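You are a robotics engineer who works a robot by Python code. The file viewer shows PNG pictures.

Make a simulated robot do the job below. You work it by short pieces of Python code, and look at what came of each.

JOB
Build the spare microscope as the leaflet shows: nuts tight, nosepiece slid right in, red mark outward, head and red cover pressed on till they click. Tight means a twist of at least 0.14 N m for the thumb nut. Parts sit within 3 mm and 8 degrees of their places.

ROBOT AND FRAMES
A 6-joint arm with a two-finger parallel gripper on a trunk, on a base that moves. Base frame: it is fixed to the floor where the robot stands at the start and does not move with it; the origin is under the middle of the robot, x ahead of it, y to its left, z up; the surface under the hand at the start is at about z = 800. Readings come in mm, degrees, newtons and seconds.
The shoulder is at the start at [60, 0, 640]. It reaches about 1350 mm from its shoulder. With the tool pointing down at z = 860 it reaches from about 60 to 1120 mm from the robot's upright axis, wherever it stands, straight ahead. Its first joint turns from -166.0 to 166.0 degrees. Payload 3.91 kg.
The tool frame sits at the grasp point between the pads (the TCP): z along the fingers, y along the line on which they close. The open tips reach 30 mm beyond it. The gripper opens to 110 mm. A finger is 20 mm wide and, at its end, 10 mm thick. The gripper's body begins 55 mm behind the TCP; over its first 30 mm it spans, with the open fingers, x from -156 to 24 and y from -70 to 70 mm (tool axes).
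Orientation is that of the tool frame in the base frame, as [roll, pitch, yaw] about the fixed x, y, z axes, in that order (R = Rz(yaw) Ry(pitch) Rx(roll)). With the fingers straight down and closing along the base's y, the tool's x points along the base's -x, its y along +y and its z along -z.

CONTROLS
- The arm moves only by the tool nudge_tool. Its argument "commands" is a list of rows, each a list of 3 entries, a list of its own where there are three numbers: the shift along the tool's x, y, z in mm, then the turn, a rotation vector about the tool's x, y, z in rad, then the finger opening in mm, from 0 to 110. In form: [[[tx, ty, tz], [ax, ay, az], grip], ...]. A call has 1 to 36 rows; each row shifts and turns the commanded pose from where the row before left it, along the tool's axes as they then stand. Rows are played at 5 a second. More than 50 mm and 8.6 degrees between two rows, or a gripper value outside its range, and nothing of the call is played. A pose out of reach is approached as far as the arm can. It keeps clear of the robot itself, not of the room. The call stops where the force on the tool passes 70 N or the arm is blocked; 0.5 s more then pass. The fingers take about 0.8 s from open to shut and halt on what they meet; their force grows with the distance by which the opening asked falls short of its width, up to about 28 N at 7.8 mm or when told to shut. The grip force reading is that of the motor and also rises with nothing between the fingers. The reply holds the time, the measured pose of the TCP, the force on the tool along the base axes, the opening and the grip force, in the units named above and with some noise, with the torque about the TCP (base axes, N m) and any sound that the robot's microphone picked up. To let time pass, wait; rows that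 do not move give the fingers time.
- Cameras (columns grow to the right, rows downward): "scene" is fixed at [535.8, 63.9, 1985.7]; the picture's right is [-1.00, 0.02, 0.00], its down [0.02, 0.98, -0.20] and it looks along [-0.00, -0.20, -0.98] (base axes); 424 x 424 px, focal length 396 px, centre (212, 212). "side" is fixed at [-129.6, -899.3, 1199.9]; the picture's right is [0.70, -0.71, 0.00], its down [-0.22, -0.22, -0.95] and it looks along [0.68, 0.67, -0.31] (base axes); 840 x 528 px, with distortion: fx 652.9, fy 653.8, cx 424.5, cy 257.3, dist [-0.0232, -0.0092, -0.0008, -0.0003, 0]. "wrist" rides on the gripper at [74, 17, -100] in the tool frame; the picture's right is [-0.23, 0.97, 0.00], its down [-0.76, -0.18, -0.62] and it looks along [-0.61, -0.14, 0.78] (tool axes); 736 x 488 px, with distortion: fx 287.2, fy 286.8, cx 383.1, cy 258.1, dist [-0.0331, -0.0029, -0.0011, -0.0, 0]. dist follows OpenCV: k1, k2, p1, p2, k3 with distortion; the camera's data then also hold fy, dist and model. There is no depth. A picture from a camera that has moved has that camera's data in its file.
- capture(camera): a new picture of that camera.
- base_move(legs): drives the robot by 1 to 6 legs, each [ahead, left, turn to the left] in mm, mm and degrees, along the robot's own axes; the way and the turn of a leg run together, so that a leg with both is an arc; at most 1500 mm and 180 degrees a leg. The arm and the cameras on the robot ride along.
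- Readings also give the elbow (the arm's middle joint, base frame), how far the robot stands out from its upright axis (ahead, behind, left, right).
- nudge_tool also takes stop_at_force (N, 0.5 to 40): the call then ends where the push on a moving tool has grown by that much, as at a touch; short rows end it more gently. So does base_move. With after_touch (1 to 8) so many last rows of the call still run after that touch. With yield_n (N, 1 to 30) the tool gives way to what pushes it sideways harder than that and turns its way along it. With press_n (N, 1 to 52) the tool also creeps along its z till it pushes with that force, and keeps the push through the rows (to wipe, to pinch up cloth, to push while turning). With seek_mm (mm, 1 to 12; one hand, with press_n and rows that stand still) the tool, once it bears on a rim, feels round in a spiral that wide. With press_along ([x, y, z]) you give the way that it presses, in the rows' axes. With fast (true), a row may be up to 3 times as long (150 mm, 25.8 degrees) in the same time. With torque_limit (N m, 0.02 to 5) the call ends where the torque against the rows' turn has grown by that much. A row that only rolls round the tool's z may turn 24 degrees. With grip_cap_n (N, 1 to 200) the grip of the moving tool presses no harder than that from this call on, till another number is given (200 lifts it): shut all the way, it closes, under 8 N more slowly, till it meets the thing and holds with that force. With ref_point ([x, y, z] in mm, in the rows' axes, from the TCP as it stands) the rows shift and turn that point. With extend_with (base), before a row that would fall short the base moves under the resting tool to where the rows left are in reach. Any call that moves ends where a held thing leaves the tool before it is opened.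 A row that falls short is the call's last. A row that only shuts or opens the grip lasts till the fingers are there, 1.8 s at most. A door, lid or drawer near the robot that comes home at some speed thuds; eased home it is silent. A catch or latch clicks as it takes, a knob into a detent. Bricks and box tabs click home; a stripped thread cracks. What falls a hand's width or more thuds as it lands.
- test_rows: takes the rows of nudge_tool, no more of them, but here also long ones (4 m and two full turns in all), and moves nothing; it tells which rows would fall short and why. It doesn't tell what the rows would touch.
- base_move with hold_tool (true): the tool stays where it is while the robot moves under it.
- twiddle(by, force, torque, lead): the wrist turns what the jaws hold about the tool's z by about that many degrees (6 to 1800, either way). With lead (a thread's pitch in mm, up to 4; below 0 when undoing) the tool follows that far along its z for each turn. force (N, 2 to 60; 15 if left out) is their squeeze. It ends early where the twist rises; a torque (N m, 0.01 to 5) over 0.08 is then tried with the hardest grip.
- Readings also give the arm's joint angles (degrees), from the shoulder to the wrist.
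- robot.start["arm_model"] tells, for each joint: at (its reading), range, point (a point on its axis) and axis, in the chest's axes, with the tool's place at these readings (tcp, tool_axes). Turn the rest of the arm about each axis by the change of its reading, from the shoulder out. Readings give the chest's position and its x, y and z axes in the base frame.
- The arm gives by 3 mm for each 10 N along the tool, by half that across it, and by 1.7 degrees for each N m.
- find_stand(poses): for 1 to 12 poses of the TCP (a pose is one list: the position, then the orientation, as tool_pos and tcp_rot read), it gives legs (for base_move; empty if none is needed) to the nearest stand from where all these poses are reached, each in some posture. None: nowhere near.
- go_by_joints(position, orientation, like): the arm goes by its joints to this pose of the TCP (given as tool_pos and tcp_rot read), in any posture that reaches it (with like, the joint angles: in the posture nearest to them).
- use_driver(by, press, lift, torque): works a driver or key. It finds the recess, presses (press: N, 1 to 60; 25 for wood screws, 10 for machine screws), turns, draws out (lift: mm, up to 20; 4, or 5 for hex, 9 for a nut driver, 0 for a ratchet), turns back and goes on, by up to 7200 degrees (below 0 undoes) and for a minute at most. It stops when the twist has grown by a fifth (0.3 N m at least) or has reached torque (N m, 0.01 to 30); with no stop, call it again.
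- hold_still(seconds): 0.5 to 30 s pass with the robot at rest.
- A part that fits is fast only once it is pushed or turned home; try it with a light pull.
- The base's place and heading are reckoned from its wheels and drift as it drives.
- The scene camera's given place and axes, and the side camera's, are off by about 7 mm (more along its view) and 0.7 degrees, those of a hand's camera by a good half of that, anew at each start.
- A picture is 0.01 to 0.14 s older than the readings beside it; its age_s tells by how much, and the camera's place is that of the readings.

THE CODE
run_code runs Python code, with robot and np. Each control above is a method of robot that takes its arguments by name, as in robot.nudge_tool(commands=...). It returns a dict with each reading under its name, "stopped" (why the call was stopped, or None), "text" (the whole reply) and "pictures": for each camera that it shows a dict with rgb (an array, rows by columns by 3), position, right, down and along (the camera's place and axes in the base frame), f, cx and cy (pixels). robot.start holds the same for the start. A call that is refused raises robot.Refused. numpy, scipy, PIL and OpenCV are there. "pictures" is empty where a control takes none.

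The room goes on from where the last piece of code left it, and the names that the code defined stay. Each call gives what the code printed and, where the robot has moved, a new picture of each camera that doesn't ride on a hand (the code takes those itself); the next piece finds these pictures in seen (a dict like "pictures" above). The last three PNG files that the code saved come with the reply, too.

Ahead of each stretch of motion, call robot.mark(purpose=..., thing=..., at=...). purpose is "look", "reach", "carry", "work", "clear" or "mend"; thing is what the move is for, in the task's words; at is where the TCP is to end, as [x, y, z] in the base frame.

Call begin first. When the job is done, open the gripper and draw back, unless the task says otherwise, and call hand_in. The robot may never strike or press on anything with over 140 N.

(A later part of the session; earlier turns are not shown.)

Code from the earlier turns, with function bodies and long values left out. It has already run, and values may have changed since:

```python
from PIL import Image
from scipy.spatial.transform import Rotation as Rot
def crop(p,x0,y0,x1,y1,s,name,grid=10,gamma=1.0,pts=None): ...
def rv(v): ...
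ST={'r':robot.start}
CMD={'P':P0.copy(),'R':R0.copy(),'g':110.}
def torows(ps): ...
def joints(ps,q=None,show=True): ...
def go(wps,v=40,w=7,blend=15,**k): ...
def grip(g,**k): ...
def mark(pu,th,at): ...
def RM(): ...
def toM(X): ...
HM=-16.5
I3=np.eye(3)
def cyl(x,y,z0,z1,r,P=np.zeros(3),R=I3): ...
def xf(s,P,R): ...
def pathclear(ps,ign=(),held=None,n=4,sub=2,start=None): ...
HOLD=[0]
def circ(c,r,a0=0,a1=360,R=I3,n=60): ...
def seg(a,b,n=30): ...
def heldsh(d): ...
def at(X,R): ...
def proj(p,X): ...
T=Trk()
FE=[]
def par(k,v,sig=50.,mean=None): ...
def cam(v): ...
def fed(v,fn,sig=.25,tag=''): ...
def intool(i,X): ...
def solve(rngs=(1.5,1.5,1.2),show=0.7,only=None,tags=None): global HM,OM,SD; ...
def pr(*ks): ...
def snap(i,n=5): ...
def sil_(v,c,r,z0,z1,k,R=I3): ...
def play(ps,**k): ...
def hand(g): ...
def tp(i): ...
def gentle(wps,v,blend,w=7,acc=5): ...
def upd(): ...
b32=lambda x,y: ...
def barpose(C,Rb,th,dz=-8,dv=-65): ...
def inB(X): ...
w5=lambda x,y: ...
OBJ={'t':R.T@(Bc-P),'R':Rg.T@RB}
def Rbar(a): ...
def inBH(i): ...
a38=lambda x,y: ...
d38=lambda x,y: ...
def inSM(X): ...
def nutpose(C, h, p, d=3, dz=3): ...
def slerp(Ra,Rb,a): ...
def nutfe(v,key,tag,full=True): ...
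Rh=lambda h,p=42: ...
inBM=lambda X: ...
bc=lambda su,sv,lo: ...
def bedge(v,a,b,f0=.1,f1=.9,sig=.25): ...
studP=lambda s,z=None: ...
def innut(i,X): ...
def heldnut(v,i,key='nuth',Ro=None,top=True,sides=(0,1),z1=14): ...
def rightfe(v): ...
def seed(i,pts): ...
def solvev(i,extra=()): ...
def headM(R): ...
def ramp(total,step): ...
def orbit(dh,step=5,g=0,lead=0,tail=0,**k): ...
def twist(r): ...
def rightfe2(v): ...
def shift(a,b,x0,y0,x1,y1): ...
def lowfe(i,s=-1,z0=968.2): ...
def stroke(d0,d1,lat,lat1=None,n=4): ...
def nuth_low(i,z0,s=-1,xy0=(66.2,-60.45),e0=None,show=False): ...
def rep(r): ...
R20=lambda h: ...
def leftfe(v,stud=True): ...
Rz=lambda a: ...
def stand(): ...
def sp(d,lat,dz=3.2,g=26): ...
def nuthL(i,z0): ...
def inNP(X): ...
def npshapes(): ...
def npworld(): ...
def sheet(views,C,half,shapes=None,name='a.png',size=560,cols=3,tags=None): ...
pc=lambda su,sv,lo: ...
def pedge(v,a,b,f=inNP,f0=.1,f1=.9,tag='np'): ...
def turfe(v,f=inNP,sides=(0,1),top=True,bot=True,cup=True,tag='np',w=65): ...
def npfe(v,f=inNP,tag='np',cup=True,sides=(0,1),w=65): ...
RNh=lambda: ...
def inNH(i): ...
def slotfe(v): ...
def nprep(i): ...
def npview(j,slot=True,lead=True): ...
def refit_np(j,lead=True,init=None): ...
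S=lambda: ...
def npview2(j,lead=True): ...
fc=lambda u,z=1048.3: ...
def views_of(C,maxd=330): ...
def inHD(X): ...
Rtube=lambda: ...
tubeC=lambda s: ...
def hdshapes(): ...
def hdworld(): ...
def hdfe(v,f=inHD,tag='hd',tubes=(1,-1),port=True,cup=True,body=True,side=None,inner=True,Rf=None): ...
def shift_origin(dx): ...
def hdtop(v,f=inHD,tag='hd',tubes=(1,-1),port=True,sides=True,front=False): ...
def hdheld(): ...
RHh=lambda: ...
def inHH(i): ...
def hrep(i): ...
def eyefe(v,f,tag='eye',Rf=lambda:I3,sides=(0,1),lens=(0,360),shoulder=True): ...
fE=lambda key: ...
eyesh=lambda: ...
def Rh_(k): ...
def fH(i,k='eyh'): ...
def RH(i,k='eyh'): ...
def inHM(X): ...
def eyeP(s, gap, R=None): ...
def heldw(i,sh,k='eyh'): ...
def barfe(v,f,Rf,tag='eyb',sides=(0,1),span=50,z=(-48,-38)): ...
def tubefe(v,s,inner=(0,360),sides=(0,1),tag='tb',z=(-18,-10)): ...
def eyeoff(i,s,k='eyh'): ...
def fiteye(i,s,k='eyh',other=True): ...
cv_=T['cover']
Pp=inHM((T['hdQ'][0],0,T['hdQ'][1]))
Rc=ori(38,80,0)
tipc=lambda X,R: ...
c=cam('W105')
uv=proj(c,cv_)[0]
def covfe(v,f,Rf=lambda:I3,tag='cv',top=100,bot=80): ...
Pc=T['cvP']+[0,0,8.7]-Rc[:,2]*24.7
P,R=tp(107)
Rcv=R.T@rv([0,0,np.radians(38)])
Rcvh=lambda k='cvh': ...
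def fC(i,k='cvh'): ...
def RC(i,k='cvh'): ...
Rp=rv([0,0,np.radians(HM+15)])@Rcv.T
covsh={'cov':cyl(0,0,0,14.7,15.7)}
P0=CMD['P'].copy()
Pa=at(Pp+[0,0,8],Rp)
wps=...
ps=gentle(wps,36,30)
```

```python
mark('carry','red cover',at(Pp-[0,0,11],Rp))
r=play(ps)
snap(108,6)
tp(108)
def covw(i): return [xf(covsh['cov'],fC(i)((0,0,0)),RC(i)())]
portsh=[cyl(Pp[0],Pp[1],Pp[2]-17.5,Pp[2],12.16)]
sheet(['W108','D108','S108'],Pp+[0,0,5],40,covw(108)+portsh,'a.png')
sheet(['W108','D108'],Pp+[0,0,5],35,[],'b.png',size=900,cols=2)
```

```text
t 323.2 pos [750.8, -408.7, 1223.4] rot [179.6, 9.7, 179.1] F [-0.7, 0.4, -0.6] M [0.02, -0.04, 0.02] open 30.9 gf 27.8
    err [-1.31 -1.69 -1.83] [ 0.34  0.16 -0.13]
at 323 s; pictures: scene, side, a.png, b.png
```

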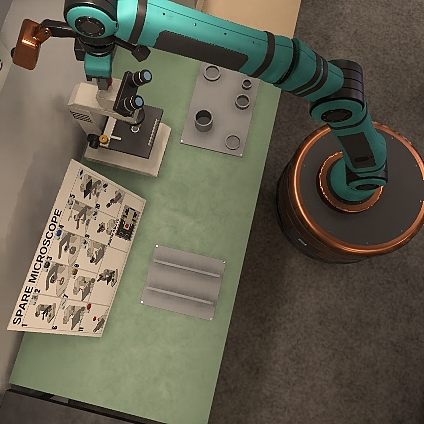

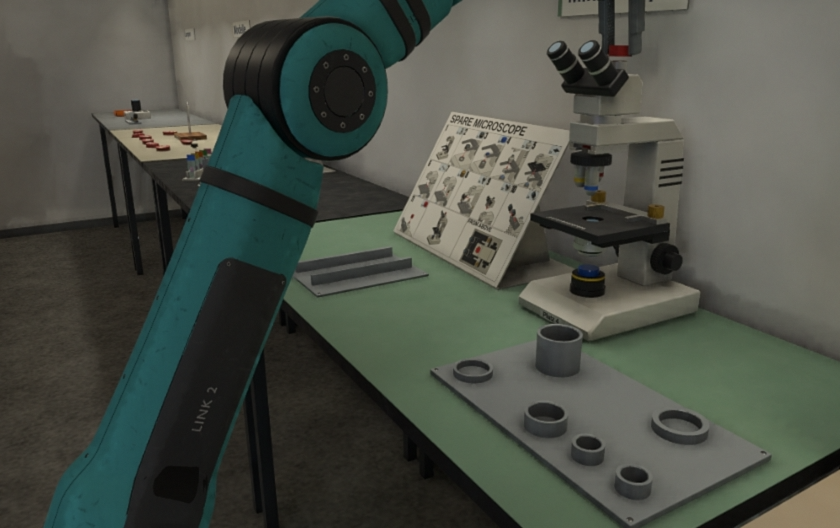

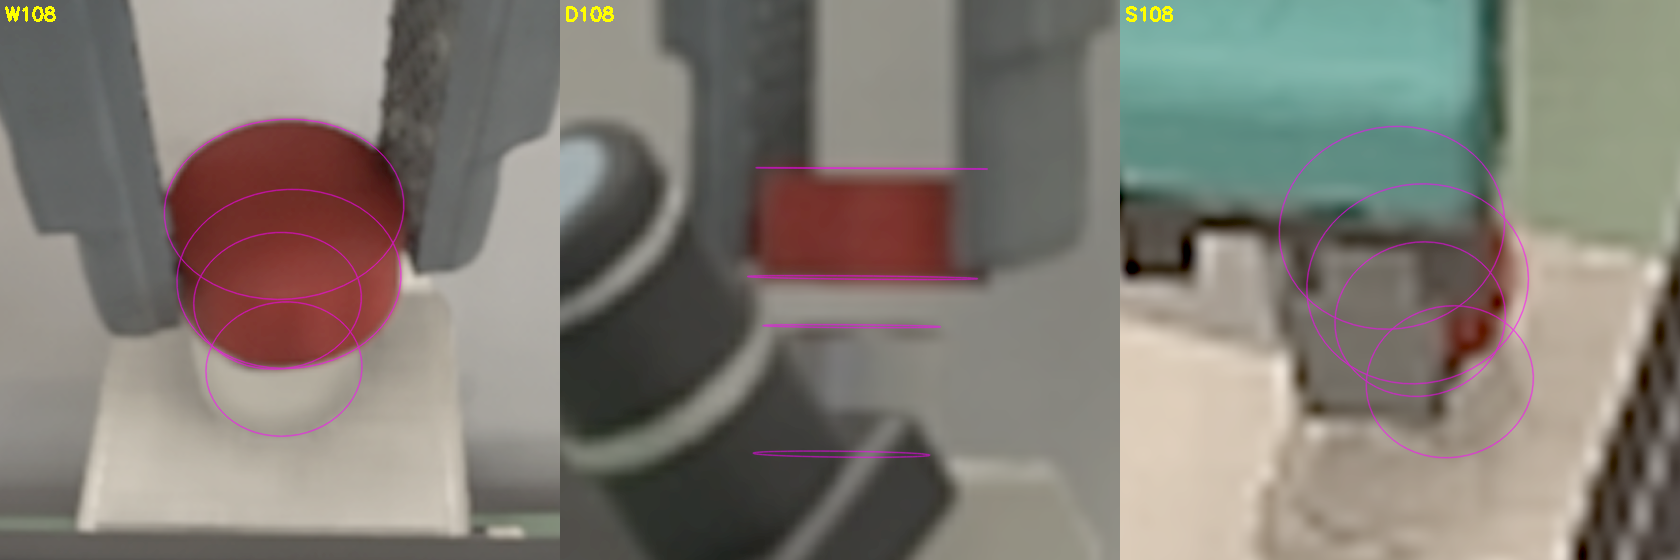

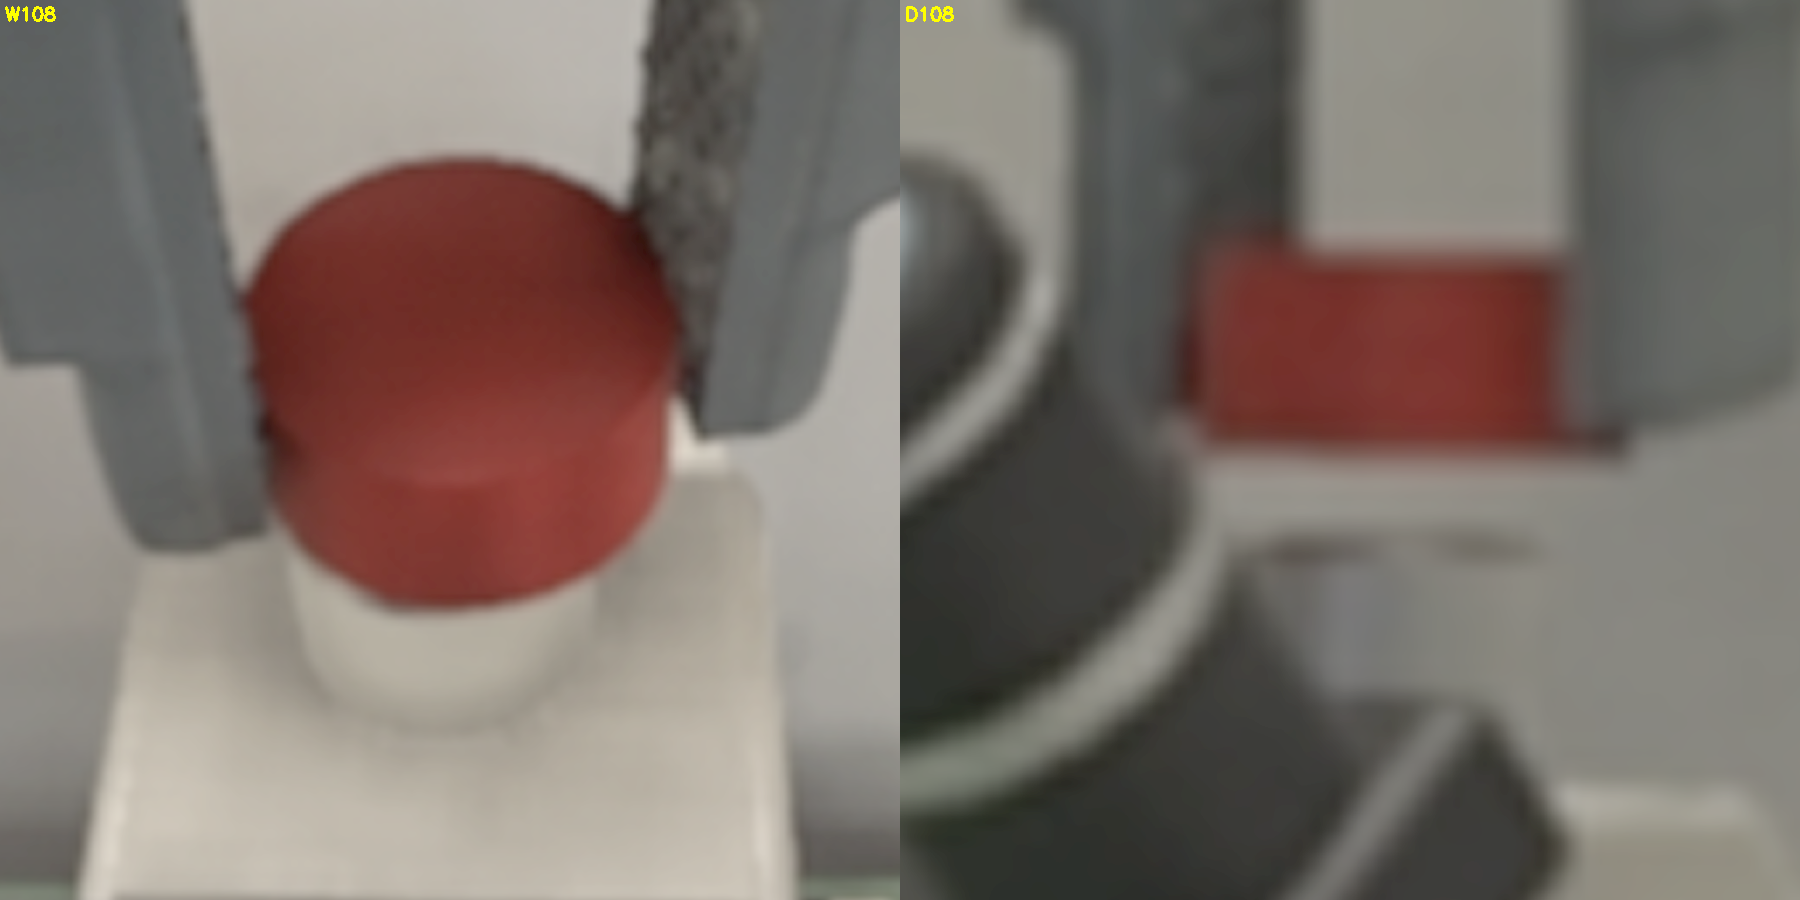

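```python
print(shift(W107,W108,360,195,410,240))
par('eyS',[28.06,45.3],[0.5,0.5])
RtS=lambda:rv([0,-np.radians(90-T['eyS'][1]),0])
fS=lambda s:(lambda X:inHM((np.array(X,float)+[0,0,T['eyS'][0]])@RtS().T+tubeC(s)))
RS=lambda:rv([0,0,np.radians(T['hdM'][3])])@RtS()
c=cam('W108')
pts=np.vstack([proj(c,fS(s)(circ((0,0,0),9.08))) for s in(1,-1)]+[proj(c,inHM(seg((-28,s*T['hdB'][2],54),(48,s*T['hdB'][2],54)))) for s in(1,-1)])
o=crop(c,220,0,560,280,4,None,0,0.8,pts);Image.fromarray(o[::-1,::-1]).save('a.png')
print(T['hdB'])
```

```text
(array([7.94, 4.46], dtype=float32), 0.496)
[-28.47  49.01  26.89  54.55  28.99]
at 323 s; pictures: a.png
```

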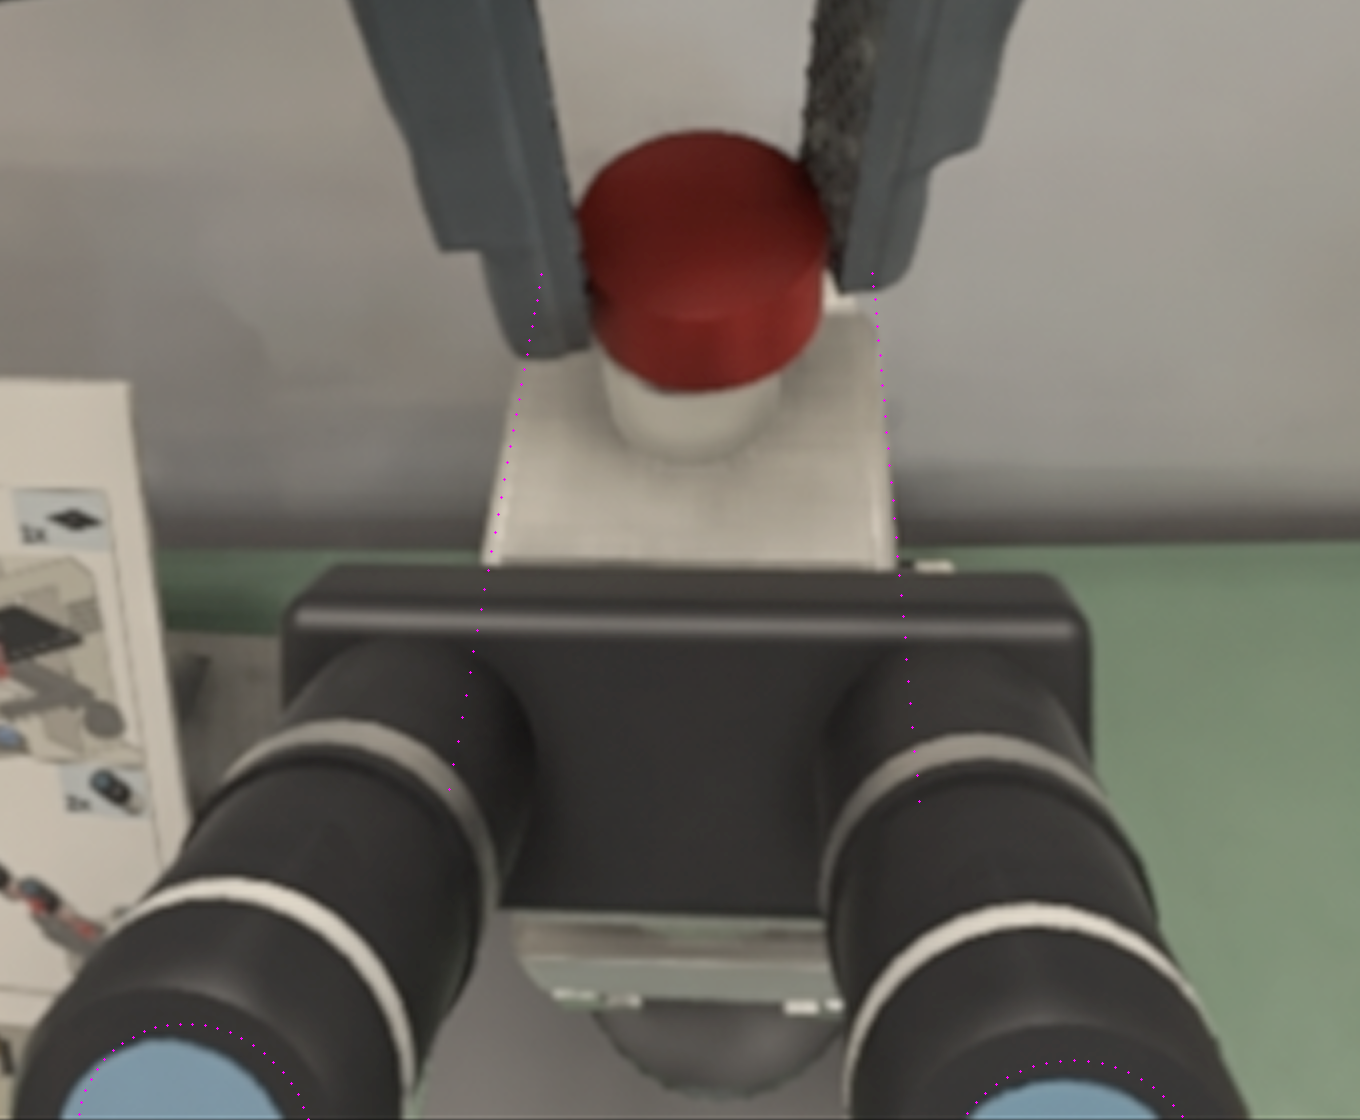

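```python
def fitcov(i,k='cvh',port=True):
    W,D=f'W{i}',f'D{i}';b=lambda:T['hdB'];q=lambda:T['hdQ']
    covfe(W,fC(i,k),RC(i,k),tag='cvh',top=45,bot=55)
    for s in(1,-1): fed(W,lambda s=s:inHM(seg((2,s*T['hdW'][0],b()[3]-0.7),(28,s*T['hdW'][0],b()[3]-0.7))),.25,tag='tb')
    for kk in(0,1): fed(W,lambda kk=kk:sil_(W,fS(1-2*kk)((0,0,0)),T['eyD'][1],-26,-16,kk,RS()),.4,tag='tb')
    for s in(1,-1): fed(W,lambda s=s:fS(s)(circ((0,0,0),T['eyD'][0],-50,50)),1.0,tag='tb')
    fed(D,lambda:fC(i,k)(circ((0,0,0),T['cvD'][0],175,245)),.15,tag='cvh')
    fed(D,lambda:fC(i,k)(circ((0,0,T['cvD'][1]),T['cvD'][0],190,240)),.15,tag='cvh')
    # inner edges of the two fingers against the wall
    g=ST['r']['opening']/2
    fed(D,lambda:intool(i,seg((-10,g,-12),(-10,g,12))),.15,tag='fg');fed(D,lambda:intool(i,seg((10,-g,-12),(10,-g,12))),.15,tag='fg')
par('hdW',[27.1],[0.5])
fitcov(108)
T['e108'][:3]=[1.0,-0.9,-0.5]
keep=list(FE);FE[:]=[F for F in FE if F['v'] in('W108','D108')];solve((3,2,1.5,1.2),only=['e108','cvh','hdW']);FE[:]=keep
pr('e108','cvh','hdW')
covoff=lambda i,k='cvh':(RM().T@(fC(i,k)((0,0,0))-Pp),np.degrees(RM().T@RC(i,k)()[:,2])[:2])
print(covoff(108))
sheet(['W108','D108'],Pp+[0,0,5],50,None,'a.png',size=900,cols=2,tags=('cv','tb','fg'))
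sheet(['D105','S105','W101'],Pp,25,portsh+[cyl(Pp[0],Pp[1],Pp[2]-.1,Pp[2],8.9)],'b.png')
```

```text
[]
e108 [ 1.02 -1.01 -0.55  0.04 -0.02  0.18] +- [0.11 0.07 0.26 0.11 0.12 0.08]
cvh [ 2.93  0.08 33.27  0.19 -0.51] +- [0.15 0.1  0.22 0.55 0.47]
hdW [27.28] +- [0.08]
(array([ 0.58, -2.52,  6.02]), array([-0.37, -0.31]))
at 323 s; pictures: a.png, b.png
```

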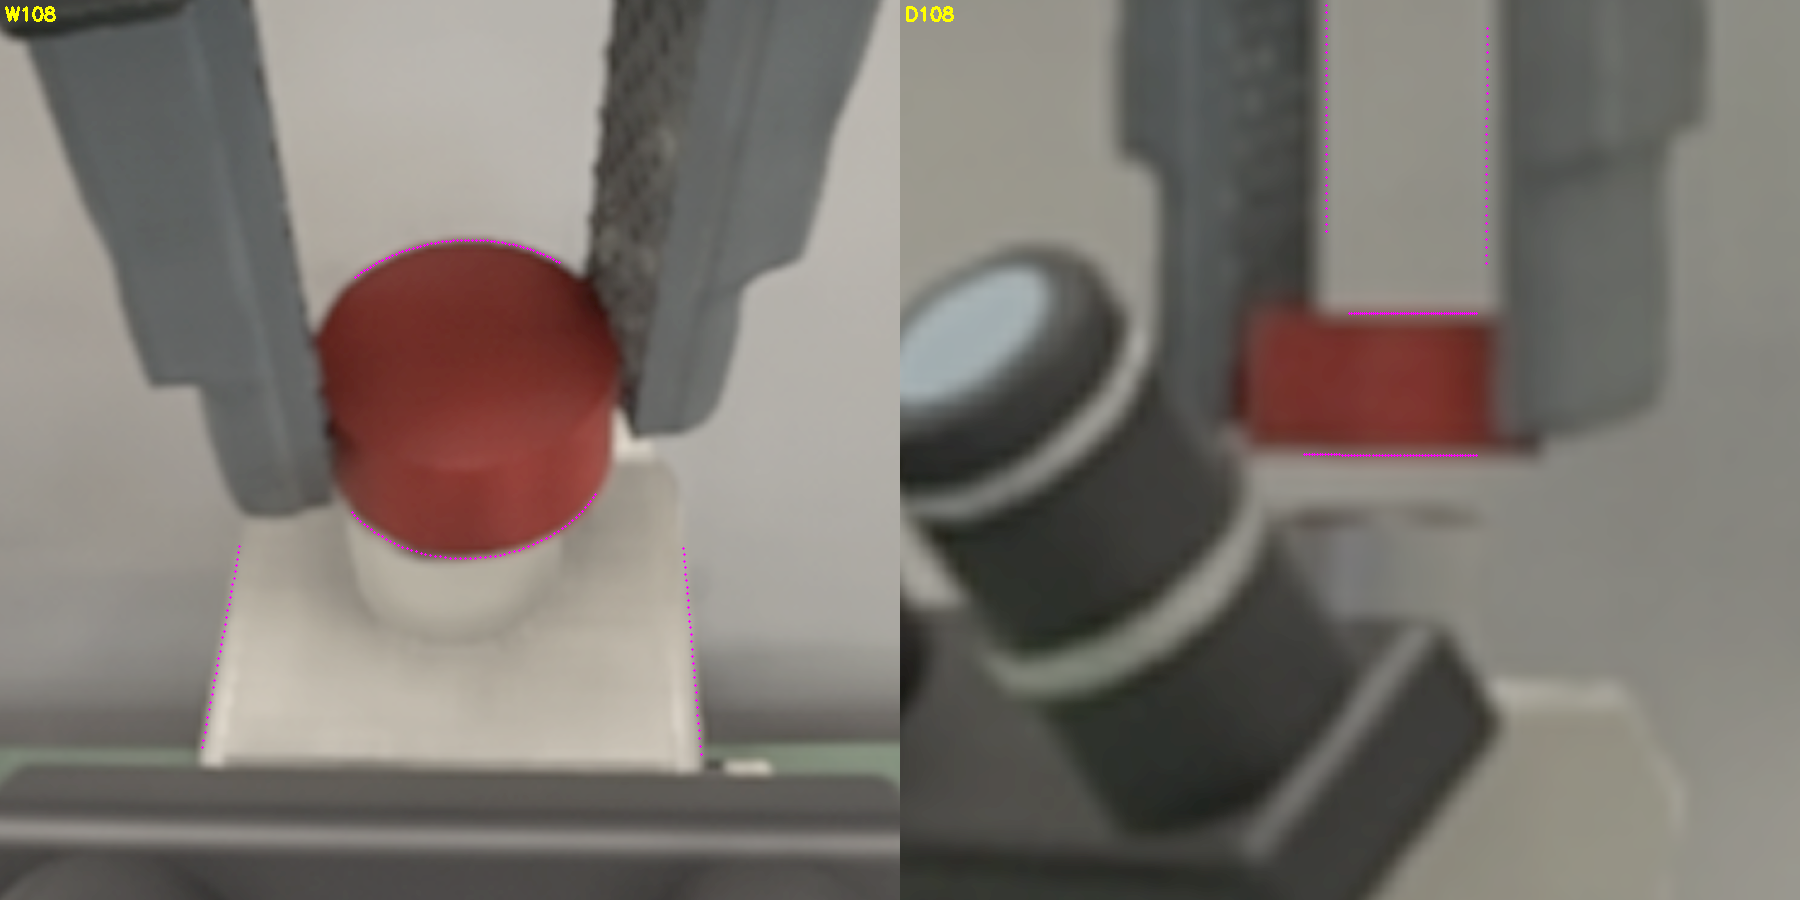

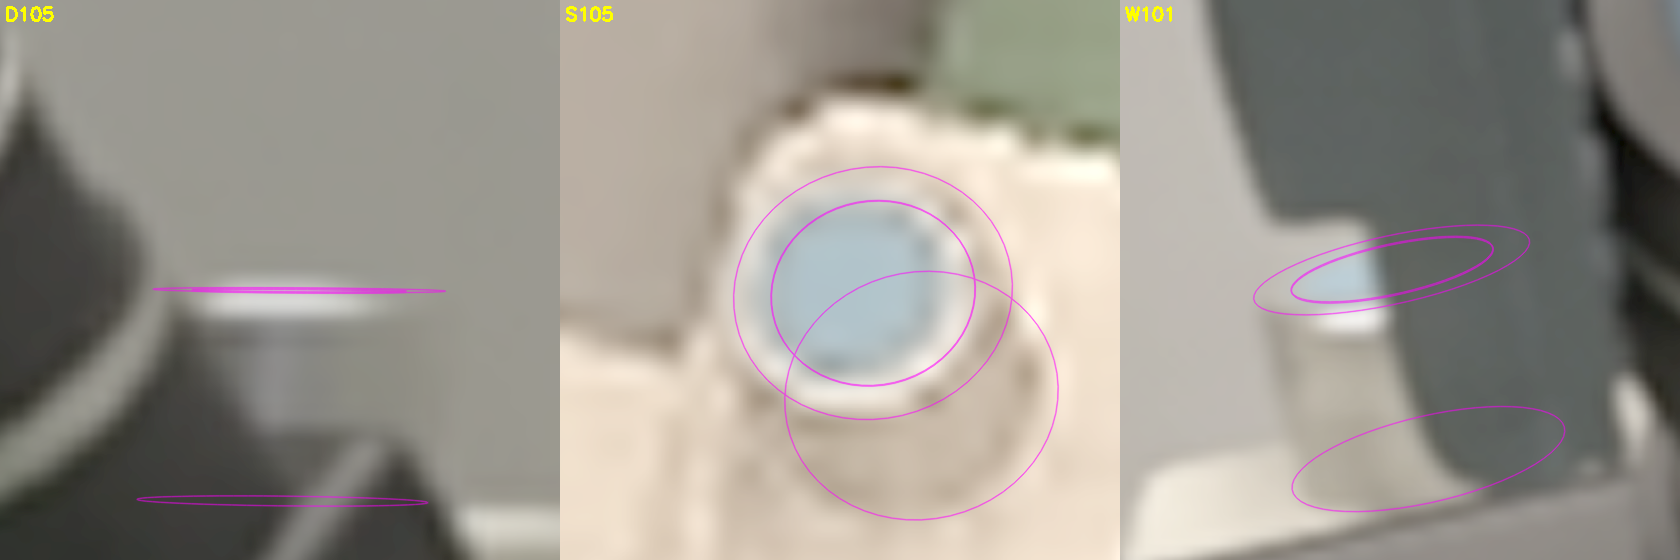

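```python
o,a=covoff(108)
CMD['P'],CMD['R']=tp(108)
r=go([(CMD['P']+RM()@(np.array([0.2,-0.2,1.8])-o),CMD['R'])],v=3)
snap(109,6)
tp(109);T['e109'][:]=T['e108']
fitcov(109)
keep=list(FE);FE[:]=[F for F in FE if F['v'] in('W109','D109')];solve((3,2,1.5,1.2),only=['e109']);FE[:]=keep
pr('e109');print(covoff(109))
sheet(['W109','D109'],Pp+[0,0,5],50,None,'a.png',size=900,cols=2,tags=('cv','tb','fg'))
```

```text
t 324.5 pos [750.5, -408.4, 1218.2] rot [179.6, 9.7, 179.1] F [-0.7, -0.1, -0.2] M [0.02, 0.0, -0.02] open 30.9 gf 28.4
    err [-1.72 -0.79 -0.88] [-0.05  0.1  -0.18]
[('D109', 'cvh', 0.9)]
e109 [ 0.92 -0.53 -0.15  0.09 -0.01  0.24] +- [0.1  0.07 0.09 0.11 0.12 0.09]
(array([ 0.09, -1.35,  1.11]), array([-0.32, -0.33]))
at 324 s; pictures: scene, side, a.png
```

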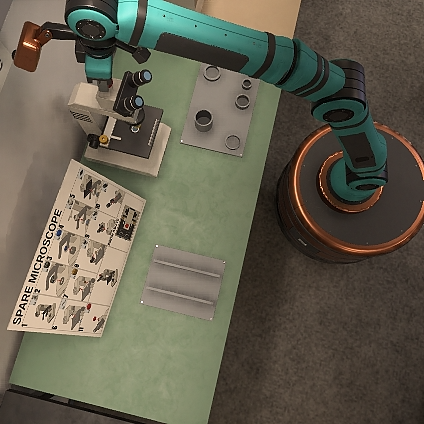

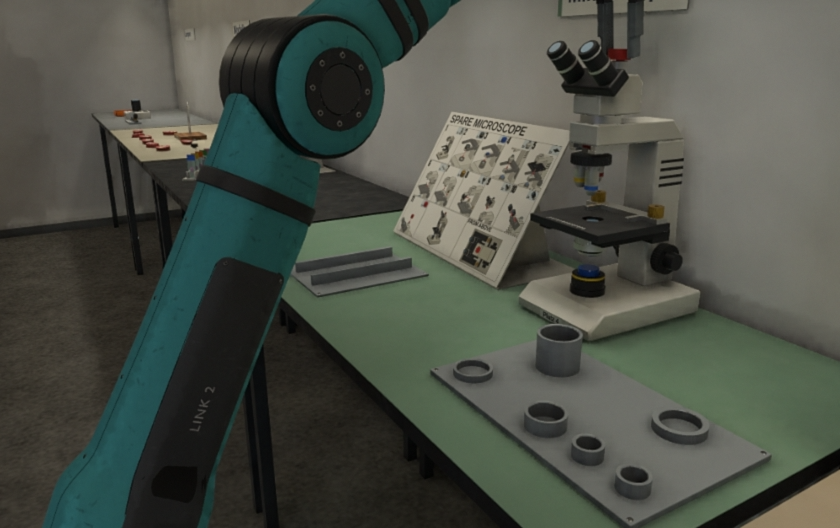

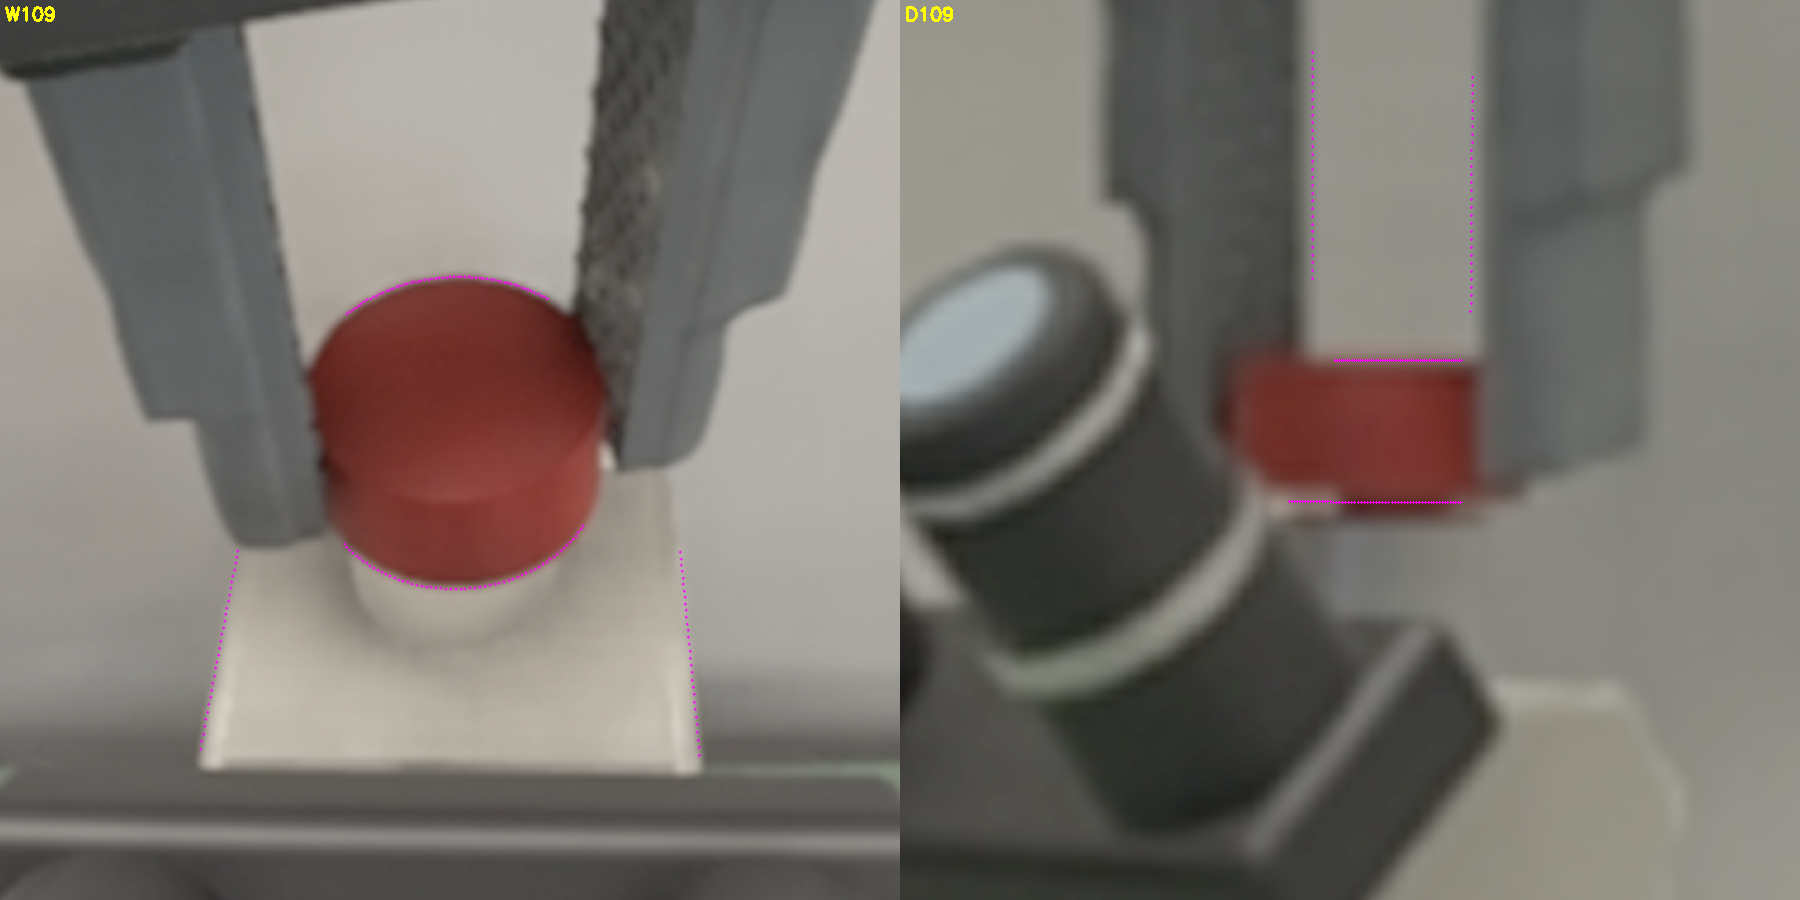

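```python
CMD['P'],CMD['R']=tp(109)
P1=CMD['P']+RM()@np.array([0,0.9,-1.0])
mark('work','red cover',P1-[0,0,12])
r=go([(P1,CMD['R']),(P1-[0,0,15],CMD['R'])],v=2.0,blend=1,stop_at_force=6)
snap(110,6)
tp(110);T['e110'][:]=T['e109']
print(covoff(110))
sheet(['W110','D110'],Pp+[0,0,0],35,covw(110)+portsh,'a.png',size=900,cols=2)
```

```text
t 326.6 pos [752.7, -406.8, 1207.9] rot [179.6, 9.7, 179.1] F [1.1, -0.7, 1.3] M [0.0, -0.01, 0.0] open 30.9 gf 28.1
    ["stopped in row 8: the force on the tool changed by as much as was asked; the commanded pose now lies on the row's line, as far along as the tool got"]
    err [0.64 1.04 5.5 ] [-0.09  0.06 -0.18]
(array([ 1.55,  0.93, -9.26]), array([-0.34, -0.38]))
at 327 s; pictures: scene, side, a.png
```

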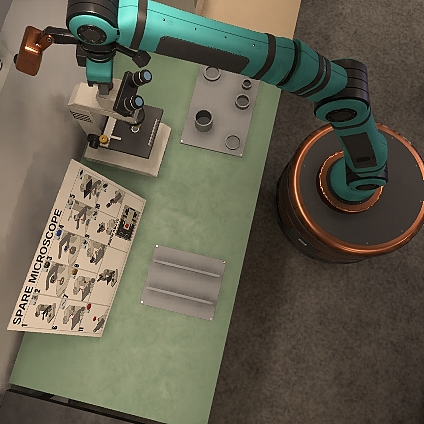

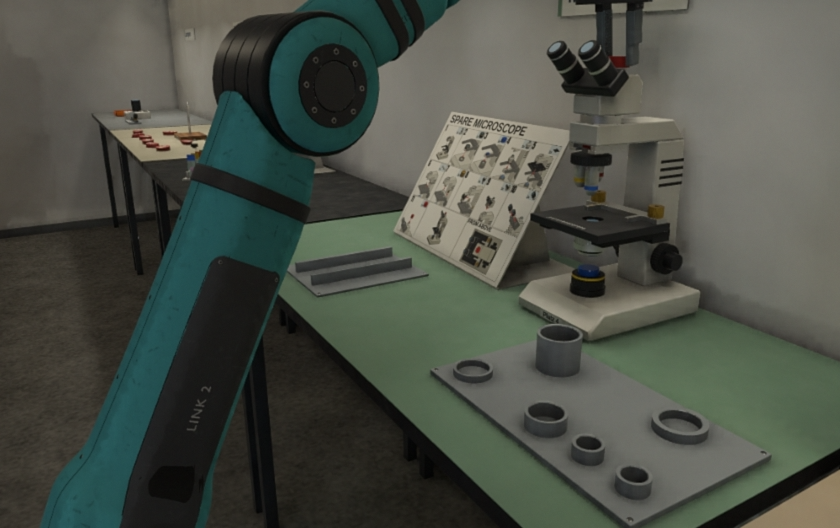

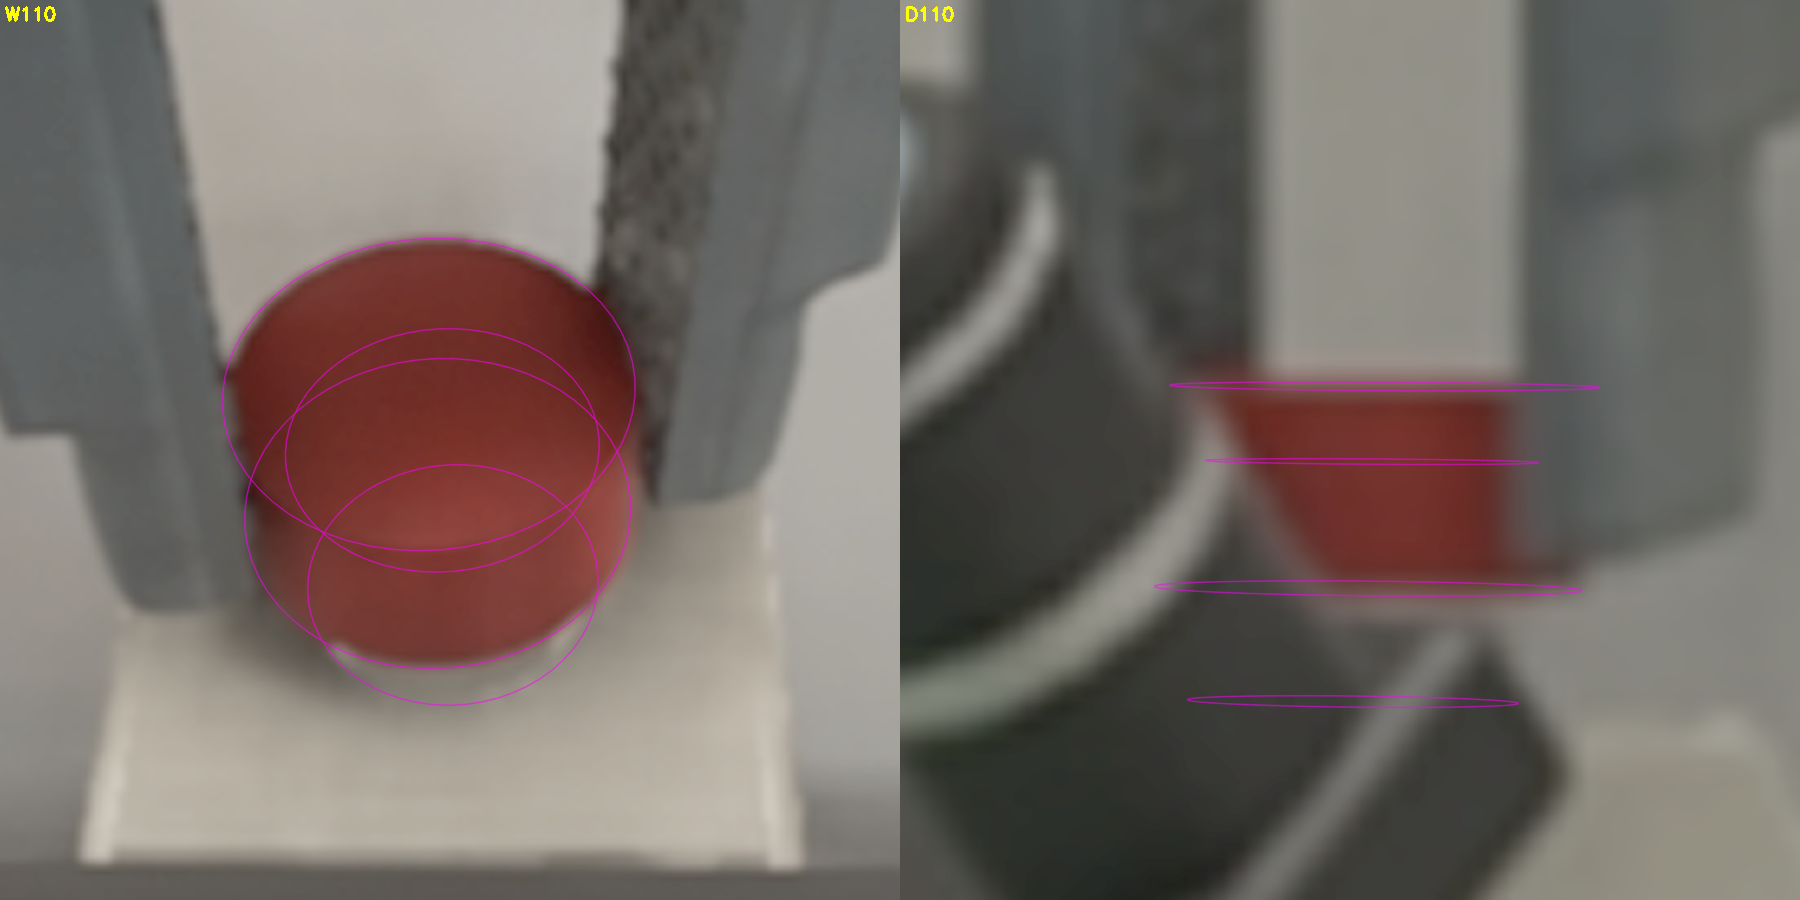

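```python
CMD['P'],CMD['R']=tp(110)
r=go([(CMD['P']-[0,0,11],CMD['R'])],v=1.3,stop_at_force=20)
print(r['text'])
snap(111,6)
tp(111);T['e111'][:]=T['e109']
print(covoff(111))
sheet(['W111','D111'],Pp+[0,0,0],35,covw(111)+portsh,'a.png',size=900,cols=2)
```

```text
t 329.3 pos [752.5, -406.4, 1206.7] rot [179.8, 10.1, 179.4] F [-1.6, 0.2, 1.2] M [-0.05, 0.14, 0.03] open 30.7 gf 27.7
    ['heard: snap', "stopped in row 11: the force on the tool changed by as much as was asked; the commanded pose now lies on the row's line, as far along as the tool got"]
    err [-1.32  0.54  9.68] [-0.33 -0.3   0.05]
t: 329.3
tool_pos: [752.5, -406.4, 1206.7]
tcp_rot: [179.8, 10.1, 179.4]
ft_force: [-1.6, 0.2, 1.2]
moment: [-0.05, 0.14, 0.03]
opening: 30.7
gripper_force: 27.7
joint angles: [2.3, 21.9, 0.0, 47.0, 0.4, 100.7, -1.7]
elbow: [218.2, -384.1, 1175.0]
joints allow a turn about the tool's z of: [160.0, -160.0]
robot x, y, heading: [-105.5, -373.1, 0.1]
stands out: [1003.0, 305.0, 305.0, 305.0]
chest position: [-44.0, -373.4, 639.9]
chest axes: [[1.0, -0.0024, -0.0044], [0.0024, 1.0, 0.0001], [0.0044, -0.0001, 1.0]]
heard: snap
stopped in row 11: the force on the tool changed by as much as was asked; the commanded pose now lies on the row's line, as far along as the tool got
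(array([  1.42,   0.87, -10.48]), array([-0.71, -0.22]))
at 329 s; pictures: scene, side, a.png
```

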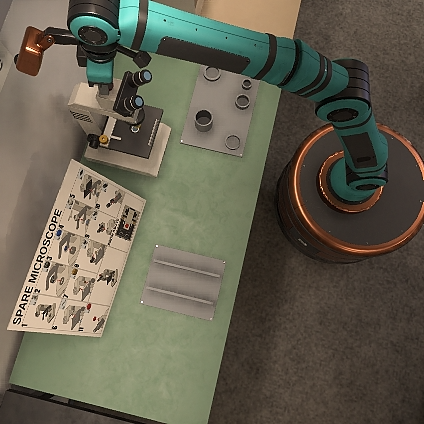

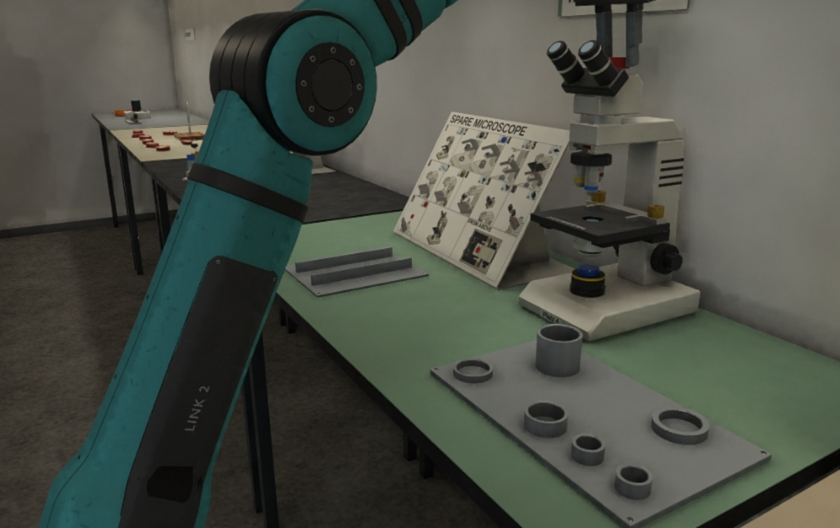

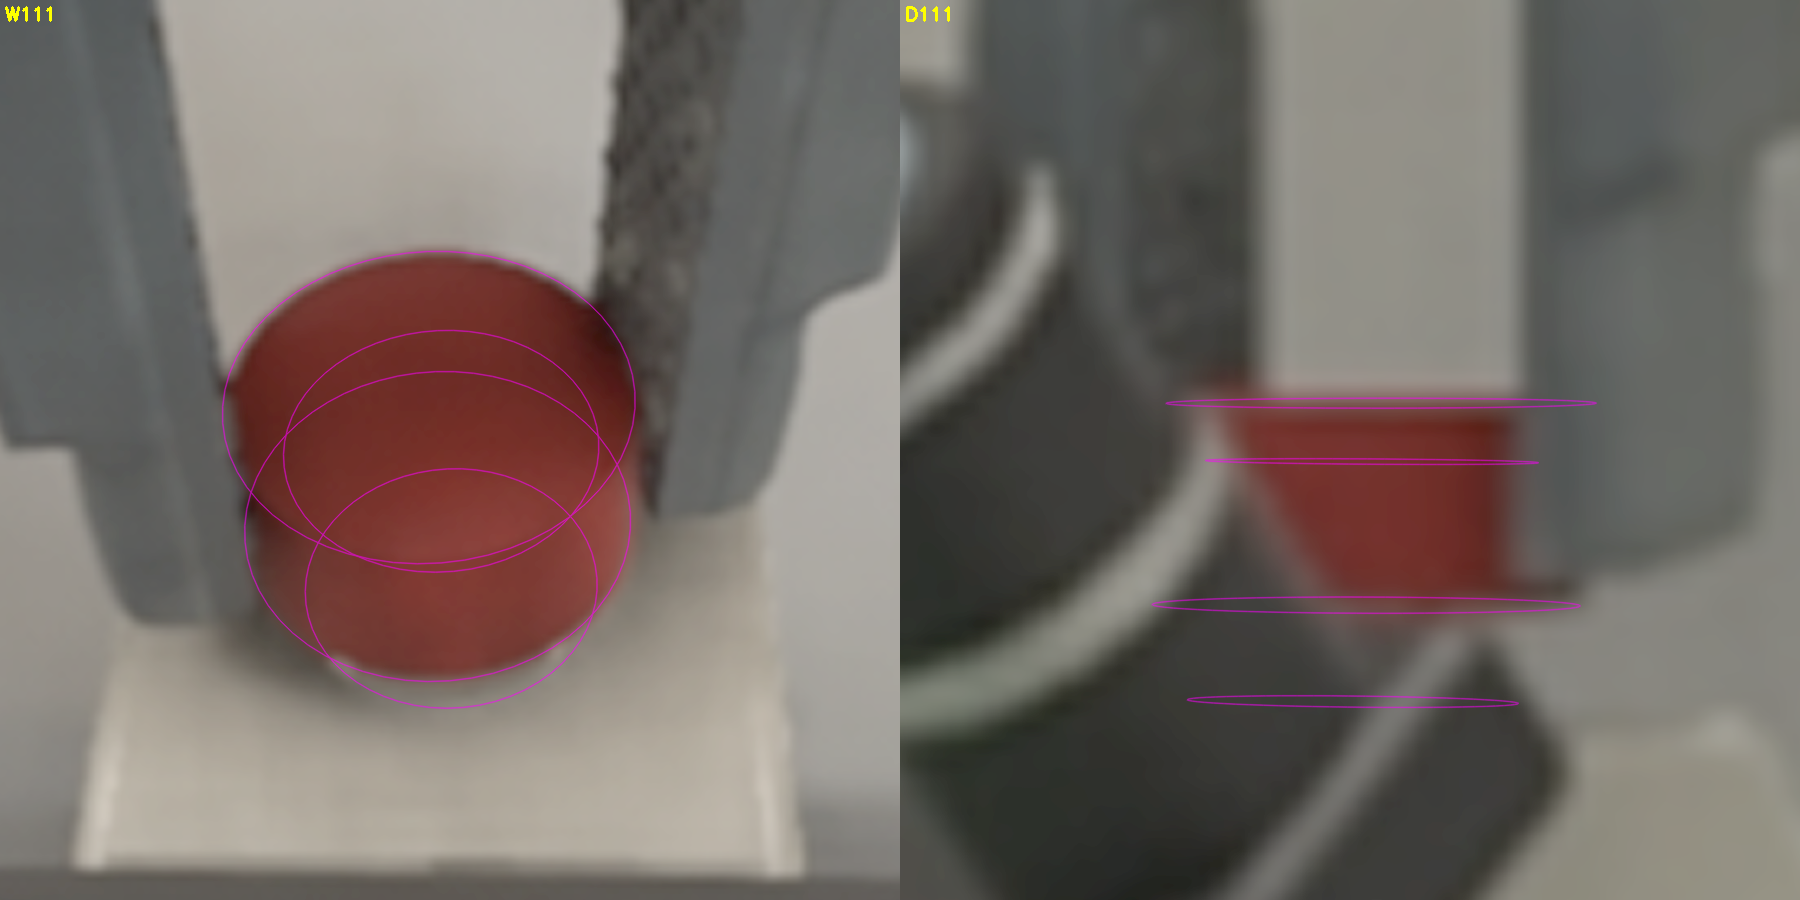

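```python
CMD['P'],CMD['R']=tp(111)
P0=CMD['P'].copy()
ps=[(P0+[0,0,z],CMD['R'],0) for z in(0.5,1.0,1.4,1.8,1.8,1.8,1.8)]
r=play(ps,stop_at_force=5)
print(r['text'])
snap(112,6)
tp(112);T['e112'][:]=T['e109']
print(covoff(112),shift(D111,D112,608,50,630,72))
sheet(['D111','D112'],Pp+[0,0,0],35,covw(111)+portsh,'a.png',size=700,cols=2)
```

```text
t 330.4 pos [752.6, -406.5, 1206.7] rot [179.7, 9.9, 179.3] F [-0.8, -0.5, 1.0] M [0.17, -0.06, 0.03] open 31.0 gf 27.7
    ["stopped in row 3: the force on the tool changed by as much as was asked; the commanded pose now lies on the row's line, as far along as the tool got"]
    err [-0.91  0.32 -1.89] [ 0.04  0.21 -0.27]
t: 330.4
tool_pos: [752.6, -406.5, 1206.7]
tcp_rot: [179.7, 9.9, 179.3]
ft_force: [-0.8, -0.5, 1.0]
moment: [0.17, -0.06, 0.03]
opening: 31.0
gripper_force: 27.7
joint angles: [2.4, 21.9, 0.0, 46.9, 0.7, 100.9, -1.6]
elbow: [219.4, -388.8, 1174.0]
joints allow a turn about the tool's z of: [160.0, -160.0]
robot x, y, heading: [-105.3, -373.2, 0.1]
stands out: [1003.0, 305.0, 305.0, 305.0]
chest position: [-43.8, -373.5, 639.9]
chest axes: [[1.0, -0.0025, -0.0044], [0.0025, 1.0, 0.0002], [0.0044, -0.0003, 1.0]]
stopped in row 3: the force on the tool changed by as much as was asked; the commanded pose now lies on the row's line, as far along as the tool got
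(array([  1.29,   0.51, -10.25]), array([-0.52, -0.41])) (array([-0.04, -0.02], dtype=float32), 0.997)
at 330 s; pictures: scene, side, a.png
```

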